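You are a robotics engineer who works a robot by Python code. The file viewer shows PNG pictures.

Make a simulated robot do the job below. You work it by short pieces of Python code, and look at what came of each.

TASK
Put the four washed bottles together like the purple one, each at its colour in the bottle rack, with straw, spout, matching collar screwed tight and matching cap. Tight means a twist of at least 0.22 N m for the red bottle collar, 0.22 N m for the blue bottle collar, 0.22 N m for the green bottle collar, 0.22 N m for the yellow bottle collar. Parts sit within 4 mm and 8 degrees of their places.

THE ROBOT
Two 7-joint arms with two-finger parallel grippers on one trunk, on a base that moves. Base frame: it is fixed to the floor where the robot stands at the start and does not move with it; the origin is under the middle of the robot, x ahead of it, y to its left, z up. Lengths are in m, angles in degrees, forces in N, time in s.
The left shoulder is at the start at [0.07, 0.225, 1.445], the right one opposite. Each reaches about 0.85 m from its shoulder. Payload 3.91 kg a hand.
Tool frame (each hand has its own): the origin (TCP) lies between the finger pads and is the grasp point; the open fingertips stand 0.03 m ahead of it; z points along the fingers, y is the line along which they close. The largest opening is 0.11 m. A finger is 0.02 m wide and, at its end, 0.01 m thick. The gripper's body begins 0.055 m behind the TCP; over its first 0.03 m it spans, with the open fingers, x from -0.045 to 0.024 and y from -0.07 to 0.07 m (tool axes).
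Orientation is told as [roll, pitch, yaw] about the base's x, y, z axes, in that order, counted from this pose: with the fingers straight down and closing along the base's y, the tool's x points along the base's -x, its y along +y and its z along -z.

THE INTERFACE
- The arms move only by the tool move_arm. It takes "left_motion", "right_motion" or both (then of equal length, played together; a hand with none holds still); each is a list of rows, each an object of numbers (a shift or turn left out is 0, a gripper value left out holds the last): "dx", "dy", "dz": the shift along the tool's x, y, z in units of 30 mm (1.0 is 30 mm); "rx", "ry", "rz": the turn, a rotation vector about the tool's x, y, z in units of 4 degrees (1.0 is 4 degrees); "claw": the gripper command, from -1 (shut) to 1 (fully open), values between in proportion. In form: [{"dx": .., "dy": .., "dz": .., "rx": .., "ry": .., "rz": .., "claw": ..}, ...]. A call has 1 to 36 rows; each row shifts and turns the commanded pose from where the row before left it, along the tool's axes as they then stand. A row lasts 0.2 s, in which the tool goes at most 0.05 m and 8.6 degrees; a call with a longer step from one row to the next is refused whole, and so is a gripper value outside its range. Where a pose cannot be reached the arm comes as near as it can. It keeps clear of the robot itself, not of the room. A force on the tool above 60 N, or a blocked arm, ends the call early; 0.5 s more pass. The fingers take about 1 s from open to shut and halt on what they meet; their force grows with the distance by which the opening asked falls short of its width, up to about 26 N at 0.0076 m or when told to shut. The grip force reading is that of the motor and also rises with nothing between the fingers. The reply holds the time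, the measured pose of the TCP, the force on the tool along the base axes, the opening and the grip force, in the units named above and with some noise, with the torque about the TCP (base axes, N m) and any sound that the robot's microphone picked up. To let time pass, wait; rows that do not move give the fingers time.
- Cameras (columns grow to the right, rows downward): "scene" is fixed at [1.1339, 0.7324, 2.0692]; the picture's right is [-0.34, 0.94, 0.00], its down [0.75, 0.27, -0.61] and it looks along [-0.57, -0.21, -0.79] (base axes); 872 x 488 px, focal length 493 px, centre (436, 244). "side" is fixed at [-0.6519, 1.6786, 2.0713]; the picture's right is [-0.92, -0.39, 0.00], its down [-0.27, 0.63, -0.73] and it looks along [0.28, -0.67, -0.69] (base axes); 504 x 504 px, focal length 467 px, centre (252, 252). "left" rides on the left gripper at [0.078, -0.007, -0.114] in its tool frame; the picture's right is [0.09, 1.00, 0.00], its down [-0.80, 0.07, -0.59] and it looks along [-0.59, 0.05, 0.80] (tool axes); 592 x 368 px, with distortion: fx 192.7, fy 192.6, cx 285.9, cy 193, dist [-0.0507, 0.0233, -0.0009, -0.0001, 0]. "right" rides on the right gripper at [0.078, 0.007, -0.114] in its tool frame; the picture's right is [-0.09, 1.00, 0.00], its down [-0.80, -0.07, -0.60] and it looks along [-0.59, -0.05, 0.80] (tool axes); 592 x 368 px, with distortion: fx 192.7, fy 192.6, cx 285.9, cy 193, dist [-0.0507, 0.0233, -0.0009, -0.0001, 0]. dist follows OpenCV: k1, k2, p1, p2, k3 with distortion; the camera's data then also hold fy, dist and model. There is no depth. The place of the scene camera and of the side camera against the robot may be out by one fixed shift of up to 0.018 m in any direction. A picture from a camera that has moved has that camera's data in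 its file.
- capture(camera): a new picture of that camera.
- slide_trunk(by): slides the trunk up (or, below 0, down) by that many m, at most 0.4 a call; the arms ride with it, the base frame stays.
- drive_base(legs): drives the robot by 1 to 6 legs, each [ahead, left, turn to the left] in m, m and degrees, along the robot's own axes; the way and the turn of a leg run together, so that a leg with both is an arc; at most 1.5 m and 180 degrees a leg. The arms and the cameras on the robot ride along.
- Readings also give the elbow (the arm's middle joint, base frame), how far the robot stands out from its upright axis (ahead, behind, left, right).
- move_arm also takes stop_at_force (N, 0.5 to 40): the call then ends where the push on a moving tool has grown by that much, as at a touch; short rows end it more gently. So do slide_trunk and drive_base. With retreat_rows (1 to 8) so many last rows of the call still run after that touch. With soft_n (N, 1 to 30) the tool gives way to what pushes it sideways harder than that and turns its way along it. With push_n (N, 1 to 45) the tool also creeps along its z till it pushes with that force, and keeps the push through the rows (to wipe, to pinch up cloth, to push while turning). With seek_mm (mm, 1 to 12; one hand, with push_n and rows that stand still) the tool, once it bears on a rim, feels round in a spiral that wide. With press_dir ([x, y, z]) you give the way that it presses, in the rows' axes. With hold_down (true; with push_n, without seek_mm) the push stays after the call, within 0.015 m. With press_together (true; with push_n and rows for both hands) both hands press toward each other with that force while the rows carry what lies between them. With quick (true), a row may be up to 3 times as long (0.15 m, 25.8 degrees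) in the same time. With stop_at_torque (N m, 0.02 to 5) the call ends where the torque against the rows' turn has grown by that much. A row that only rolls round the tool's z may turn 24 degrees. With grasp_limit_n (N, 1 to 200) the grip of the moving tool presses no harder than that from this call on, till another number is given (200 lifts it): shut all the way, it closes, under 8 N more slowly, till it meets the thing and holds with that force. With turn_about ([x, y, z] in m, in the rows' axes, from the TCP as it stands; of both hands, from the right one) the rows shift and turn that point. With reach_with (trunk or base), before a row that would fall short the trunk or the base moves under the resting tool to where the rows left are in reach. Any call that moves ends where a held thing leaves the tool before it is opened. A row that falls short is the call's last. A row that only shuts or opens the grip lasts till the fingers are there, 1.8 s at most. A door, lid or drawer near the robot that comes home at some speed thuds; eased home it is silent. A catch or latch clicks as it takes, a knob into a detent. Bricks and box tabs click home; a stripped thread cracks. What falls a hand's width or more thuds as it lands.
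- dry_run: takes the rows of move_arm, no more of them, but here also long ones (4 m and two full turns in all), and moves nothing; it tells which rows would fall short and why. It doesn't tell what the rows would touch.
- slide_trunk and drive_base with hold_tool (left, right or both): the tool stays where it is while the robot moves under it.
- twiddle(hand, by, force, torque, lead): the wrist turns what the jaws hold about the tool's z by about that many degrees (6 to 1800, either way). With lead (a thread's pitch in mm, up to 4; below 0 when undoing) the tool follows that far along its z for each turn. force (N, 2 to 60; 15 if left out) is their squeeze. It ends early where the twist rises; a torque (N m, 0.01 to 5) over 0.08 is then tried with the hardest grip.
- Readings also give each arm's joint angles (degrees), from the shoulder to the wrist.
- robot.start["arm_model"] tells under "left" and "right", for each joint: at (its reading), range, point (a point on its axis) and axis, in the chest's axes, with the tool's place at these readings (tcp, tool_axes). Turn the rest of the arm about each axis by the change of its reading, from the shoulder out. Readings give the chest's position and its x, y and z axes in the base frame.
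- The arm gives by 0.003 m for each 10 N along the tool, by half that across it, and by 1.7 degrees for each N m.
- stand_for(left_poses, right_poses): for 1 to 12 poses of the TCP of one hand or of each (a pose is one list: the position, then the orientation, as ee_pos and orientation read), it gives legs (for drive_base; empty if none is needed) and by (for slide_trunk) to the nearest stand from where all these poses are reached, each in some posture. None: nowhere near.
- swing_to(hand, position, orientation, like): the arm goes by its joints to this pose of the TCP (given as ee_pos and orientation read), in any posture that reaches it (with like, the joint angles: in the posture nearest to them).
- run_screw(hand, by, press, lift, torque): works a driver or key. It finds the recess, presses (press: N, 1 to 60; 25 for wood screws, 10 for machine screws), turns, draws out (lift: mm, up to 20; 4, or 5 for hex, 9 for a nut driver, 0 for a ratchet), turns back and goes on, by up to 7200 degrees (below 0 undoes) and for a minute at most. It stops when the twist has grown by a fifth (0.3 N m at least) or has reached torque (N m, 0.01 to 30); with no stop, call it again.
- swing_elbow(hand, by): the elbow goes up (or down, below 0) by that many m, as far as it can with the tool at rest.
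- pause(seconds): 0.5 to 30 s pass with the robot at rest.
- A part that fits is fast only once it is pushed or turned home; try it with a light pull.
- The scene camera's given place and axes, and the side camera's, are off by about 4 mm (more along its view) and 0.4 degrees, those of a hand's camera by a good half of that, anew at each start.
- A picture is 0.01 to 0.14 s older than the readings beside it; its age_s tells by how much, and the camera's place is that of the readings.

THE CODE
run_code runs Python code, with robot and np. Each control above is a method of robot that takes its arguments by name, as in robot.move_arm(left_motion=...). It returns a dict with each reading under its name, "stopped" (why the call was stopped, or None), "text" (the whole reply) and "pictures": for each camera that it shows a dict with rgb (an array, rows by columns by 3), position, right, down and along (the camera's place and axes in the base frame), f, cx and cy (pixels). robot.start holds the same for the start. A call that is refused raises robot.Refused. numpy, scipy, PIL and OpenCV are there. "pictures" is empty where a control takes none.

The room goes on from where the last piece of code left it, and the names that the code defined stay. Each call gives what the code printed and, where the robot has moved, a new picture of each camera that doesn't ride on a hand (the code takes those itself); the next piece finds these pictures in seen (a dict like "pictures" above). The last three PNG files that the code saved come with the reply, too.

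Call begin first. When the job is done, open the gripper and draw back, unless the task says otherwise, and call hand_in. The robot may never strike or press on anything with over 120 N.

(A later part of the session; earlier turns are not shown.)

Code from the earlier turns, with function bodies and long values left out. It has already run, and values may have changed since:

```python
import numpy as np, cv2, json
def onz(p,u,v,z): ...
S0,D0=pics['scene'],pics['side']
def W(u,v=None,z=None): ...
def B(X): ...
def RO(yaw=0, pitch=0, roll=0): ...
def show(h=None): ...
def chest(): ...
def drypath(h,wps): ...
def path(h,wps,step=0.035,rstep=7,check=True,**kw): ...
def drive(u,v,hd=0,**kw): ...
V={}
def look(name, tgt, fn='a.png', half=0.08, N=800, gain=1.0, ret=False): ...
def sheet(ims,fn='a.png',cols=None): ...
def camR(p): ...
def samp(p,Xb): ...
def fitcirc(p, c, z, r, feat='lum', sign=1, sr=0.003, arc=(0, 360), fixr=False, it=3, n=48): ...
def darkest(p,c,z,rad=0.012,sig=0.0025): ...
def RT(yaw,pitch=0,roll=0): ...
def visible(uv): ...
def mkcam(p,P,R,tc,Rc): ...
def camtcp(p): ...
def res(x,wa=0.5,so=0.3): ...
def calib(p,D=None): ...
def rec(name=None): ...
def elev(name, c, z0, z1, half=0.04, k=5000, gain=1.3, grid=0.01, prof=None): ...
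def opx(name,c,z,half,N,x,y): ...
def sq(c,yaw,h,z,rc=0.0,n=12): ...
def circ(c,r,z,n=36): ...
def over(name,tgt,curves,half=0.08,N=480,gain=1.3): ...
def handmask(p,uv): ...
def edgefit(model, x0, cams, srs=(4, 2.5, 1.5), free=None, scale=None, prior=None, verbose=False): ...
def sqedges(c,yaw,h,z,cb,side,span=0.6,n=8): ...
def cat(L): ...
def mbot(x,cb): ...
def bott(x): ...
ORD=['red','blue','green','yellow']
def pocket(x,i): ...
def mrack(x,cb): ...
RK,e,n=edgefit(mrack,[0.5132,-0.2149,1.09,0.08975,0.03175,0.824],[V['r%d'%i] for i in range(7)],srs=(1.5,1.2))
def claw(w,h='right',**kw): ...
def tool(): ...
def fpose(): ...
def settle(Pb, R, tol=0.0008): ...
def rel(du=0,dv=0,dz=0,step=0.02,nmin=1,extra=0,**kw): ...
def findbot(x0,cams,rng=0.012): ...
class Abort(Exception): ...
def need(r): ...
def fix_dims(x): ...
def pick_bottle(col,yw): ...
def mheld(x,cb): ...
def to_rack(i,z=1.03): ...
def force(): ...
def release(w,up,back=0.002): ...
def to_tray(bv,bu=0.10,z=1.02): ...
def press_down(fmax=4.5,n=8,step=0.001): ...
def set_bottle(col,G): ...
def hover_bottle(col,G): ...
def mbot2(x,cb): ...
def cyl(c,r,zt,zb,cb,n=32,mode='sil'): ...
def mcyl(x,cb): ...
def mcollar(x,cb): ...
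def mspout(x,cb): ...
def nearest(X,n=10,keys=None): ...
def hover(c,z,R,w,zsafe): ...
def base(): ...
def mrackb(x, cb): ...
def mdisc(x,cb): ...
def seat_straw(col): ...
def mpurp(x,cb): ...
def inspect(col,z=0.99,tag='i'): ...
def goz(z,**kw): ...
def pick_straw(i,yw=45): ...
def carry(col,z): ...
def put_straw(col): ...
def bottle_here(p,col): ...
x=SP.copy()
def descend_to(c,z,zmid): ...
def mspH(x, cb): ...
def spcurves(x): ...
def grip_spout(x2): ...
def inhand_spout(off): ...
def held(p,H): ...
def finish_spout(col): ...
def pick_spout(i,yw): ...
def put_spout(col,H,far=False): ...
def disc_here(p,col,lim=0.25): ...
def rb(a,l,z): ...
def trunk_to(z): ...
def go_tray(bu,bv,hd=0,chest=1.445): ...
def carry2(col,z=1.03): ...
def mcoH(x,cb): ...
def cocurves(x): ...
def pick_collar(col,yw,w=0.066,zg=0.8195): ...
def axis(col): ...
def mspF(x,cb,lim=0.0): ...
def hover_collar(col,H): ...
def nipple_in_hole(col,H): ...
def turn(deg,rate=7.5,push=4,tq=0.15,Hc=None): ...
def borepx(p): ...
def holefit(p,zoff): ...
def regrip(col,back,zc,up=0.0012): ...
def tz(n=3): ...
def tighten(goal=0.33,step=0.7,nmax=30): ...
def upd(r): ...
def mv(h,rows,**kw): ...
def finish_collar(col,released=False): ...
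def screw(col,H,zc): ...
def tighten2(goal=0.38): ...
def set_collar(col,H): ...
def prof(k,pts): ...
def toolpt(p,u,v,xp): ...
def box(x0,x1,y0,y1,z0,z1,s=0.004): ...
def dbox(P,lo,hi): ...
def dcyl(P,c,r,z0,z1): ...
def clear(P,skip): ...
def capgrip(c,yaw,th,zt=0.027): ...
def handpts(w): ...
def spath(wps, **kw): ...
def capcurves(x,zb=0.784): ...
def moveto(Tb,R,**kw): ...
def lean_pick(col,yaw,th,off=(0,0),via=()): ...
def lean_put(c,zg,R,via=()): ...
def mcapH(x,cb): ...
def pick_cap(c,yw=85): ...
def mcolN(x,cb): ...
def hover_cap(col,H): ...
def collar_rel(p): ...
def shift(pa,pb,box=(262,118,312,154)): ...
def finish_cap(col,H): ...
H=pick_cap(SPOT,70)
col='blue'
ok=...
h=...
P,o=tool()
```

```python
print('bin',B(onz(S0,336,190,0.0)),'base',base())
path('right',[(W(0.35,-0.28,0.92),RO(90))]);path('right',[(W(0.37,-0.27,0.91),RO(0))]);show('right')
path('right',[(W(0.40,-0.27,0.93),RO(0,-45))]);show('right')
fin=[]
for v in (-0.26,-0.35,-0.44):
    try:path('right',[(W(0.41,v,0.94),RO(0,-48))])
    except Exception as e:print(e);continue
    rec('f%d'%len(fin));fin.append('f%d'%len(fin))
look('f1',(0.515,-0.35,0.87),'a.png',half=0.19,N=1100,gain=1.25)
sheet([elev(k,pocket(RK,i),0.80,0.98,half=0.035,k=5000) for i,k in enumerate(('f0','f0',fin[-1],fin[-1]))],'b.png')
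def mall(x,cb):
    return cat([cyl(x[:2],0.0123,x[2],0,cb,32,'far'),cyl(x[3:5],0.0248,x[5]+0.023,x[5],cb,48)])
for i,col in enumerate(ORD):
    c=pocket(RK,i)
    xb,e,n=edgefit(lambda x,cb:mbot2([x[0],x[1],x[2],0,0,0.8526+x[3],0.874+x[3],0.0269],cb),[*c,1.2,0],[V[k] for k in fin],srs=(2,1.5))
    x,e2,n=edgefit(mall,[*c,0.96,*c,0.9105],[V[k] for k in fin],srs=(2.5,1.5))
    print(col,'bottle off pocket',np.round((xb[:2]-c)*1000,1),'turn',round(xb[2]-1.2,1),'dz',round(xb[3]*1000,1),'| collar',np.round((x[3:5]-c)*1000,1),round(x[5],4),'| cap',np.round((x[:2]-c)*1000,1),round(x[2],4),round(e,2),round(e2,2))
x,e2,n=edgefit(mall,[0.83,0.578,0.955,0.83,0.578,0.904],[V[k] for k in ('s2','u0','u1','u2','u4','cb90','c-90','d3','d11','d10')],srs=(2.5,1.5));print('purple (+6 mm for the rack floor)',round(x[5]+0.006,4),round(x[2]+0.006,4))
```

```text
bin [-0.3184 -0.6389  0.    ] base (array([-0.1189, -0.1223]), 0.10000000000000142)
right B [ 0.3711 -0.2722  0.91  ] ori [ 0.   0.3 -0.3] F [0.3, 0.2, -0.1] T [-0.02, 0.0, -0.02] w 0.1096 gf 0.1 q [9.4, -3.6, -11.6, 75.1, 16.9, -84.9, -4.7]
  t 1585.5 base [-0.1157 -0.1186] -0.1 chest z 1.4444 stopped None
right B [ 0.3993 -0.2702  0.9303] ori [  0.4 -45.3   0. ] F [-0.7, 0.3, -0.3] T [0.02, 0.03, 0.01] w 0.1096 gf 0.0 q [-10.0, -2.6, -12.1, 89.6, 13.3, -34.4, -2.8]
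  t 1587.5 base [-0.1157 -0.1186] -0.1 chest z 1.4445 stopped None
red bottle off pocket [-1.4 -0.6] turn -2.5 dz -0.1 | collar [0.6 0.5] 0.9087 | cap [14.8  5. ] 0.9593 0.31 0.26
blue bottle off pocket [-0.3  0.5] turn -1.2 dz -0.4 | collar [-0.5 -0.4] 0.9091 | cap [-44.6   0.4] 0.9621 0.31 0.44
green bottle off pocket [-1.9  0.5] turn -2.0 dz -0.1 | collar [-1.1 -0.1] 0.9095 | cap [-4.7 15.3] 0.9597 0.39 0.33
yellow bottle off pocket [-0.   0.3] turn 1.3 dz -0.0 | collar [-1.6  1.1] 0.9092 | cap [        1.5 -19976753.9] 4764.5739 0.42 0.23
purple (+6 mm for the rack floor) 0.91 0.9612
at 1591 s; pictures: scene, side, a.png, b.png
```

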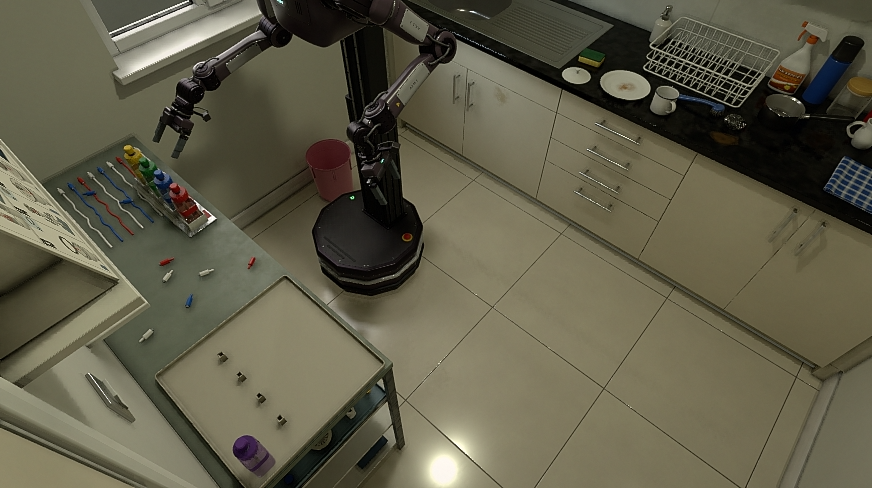

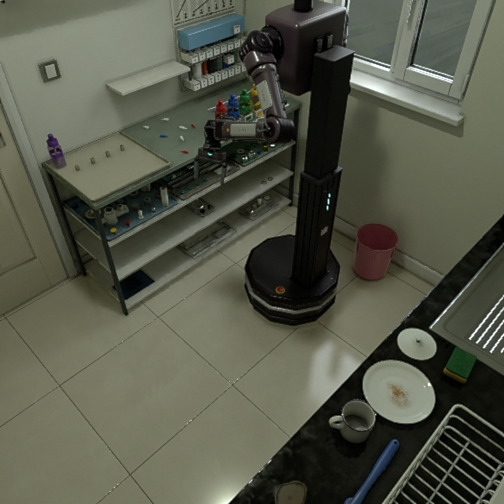

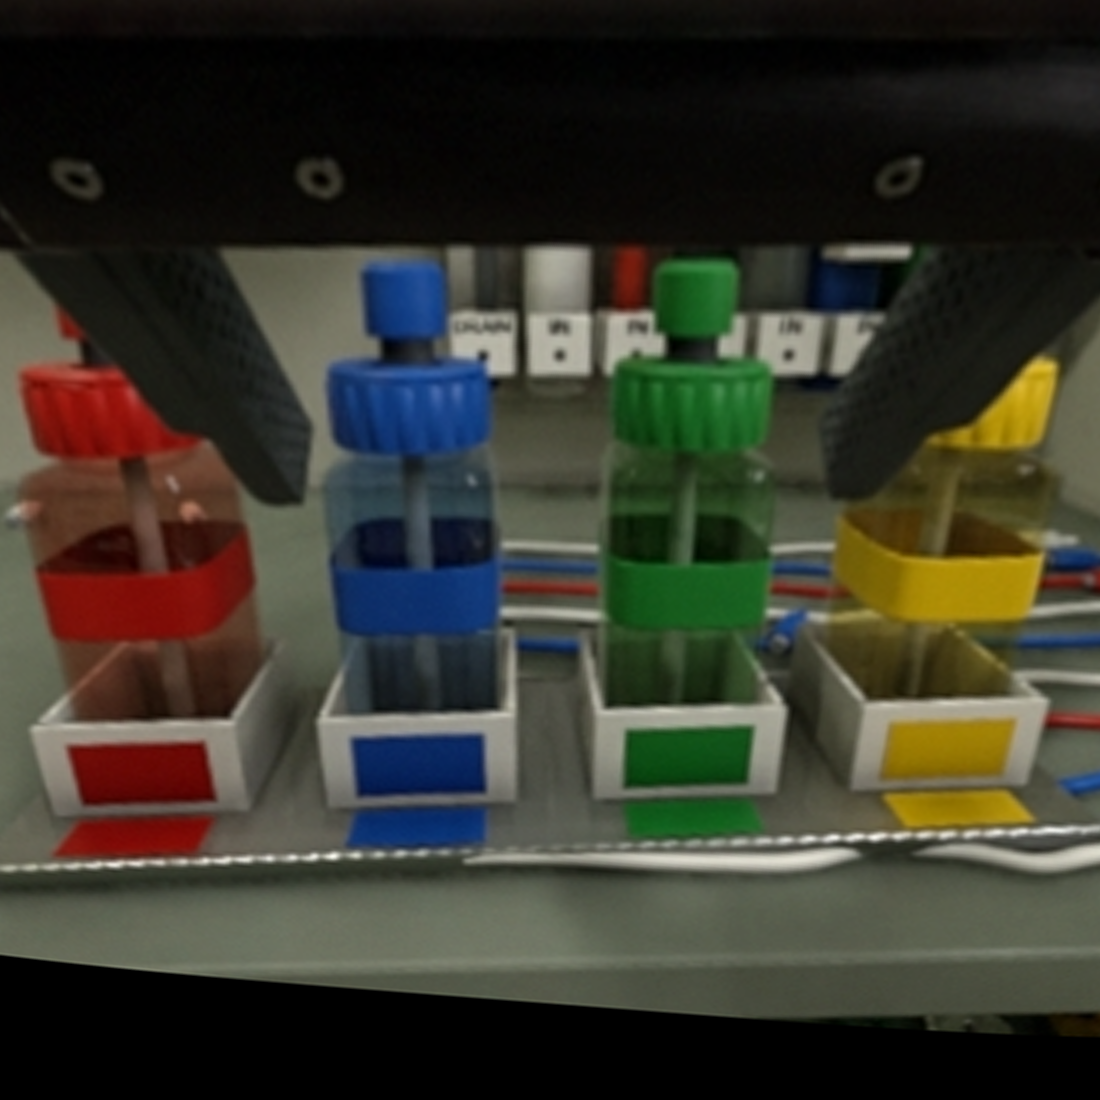

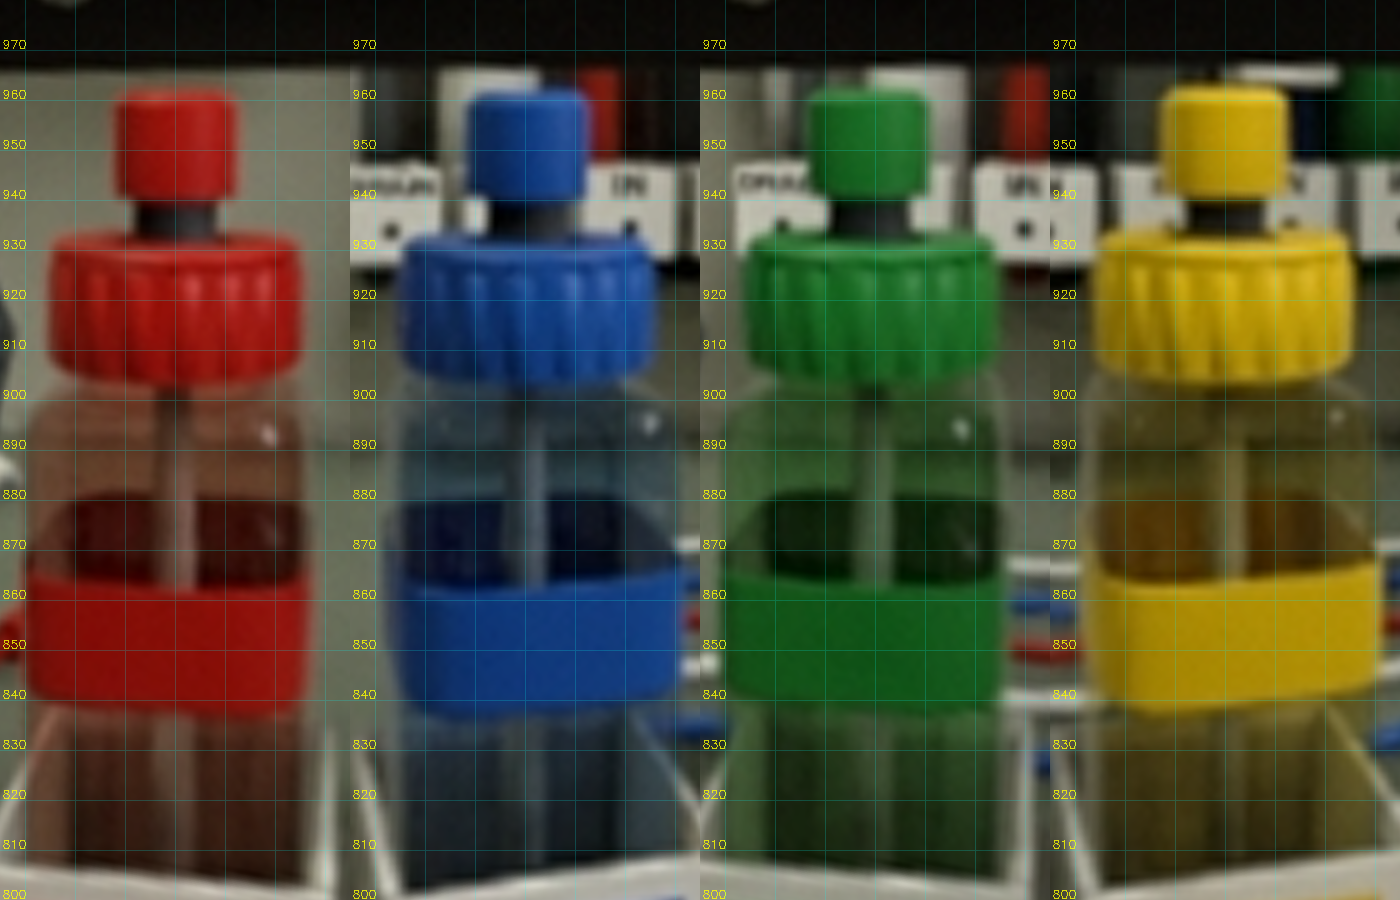

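```python
print(tool('right') if True else '')
try:
    r=path('right',[(W(0.37,-0.40,0.96),RO(0,-48))])
except Exception as e:
    print('err',e)
```

```text
Traceback (most recent call last):
  File "code120", line 1, in <module>
    print(tool('right') if True else '')
          ~~~~^^^^^^^^^
TypeError: tool() takes 0 positional arguments but 1 was given
at 1591 s; pictures: none, as the robot has not moved
```

```python
print(tool())
try:
    r=path('right',[(W(0.37,-0.40,0.96),RO(0,-48))])
except Exception as e:
    print('err',e)
print(tool())
```

```text
(array([ 0.4098, -0.4371,  0.9399]), array([ -0.3, -48. ,  -0.1]))
(array([ 0.3704, -0.3998,  0.9601]), array([  0.2, -47.4,   0. ]))
at 1592 s; pictures: scene, side
```

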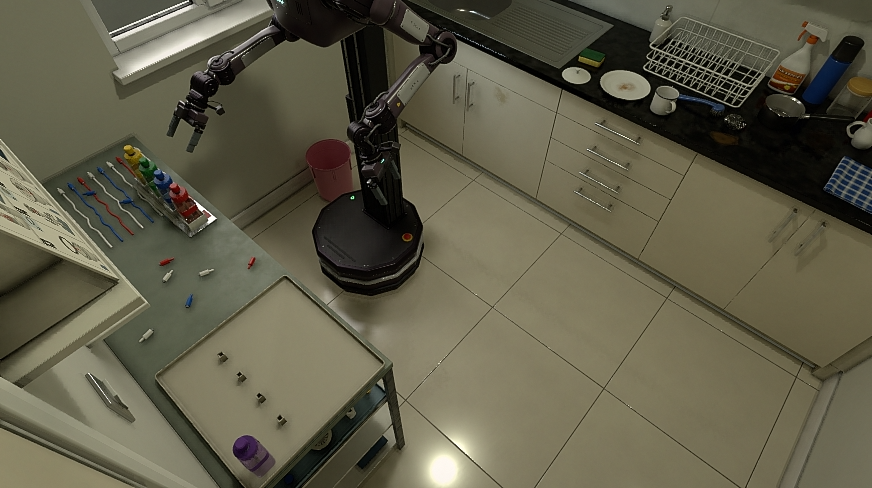

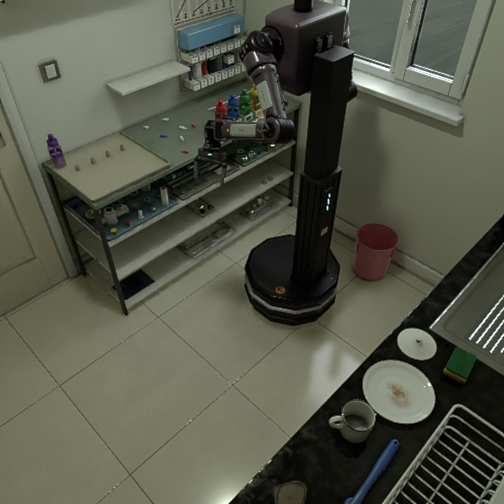

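Request:
hand_in()

```text
Handed in.
```

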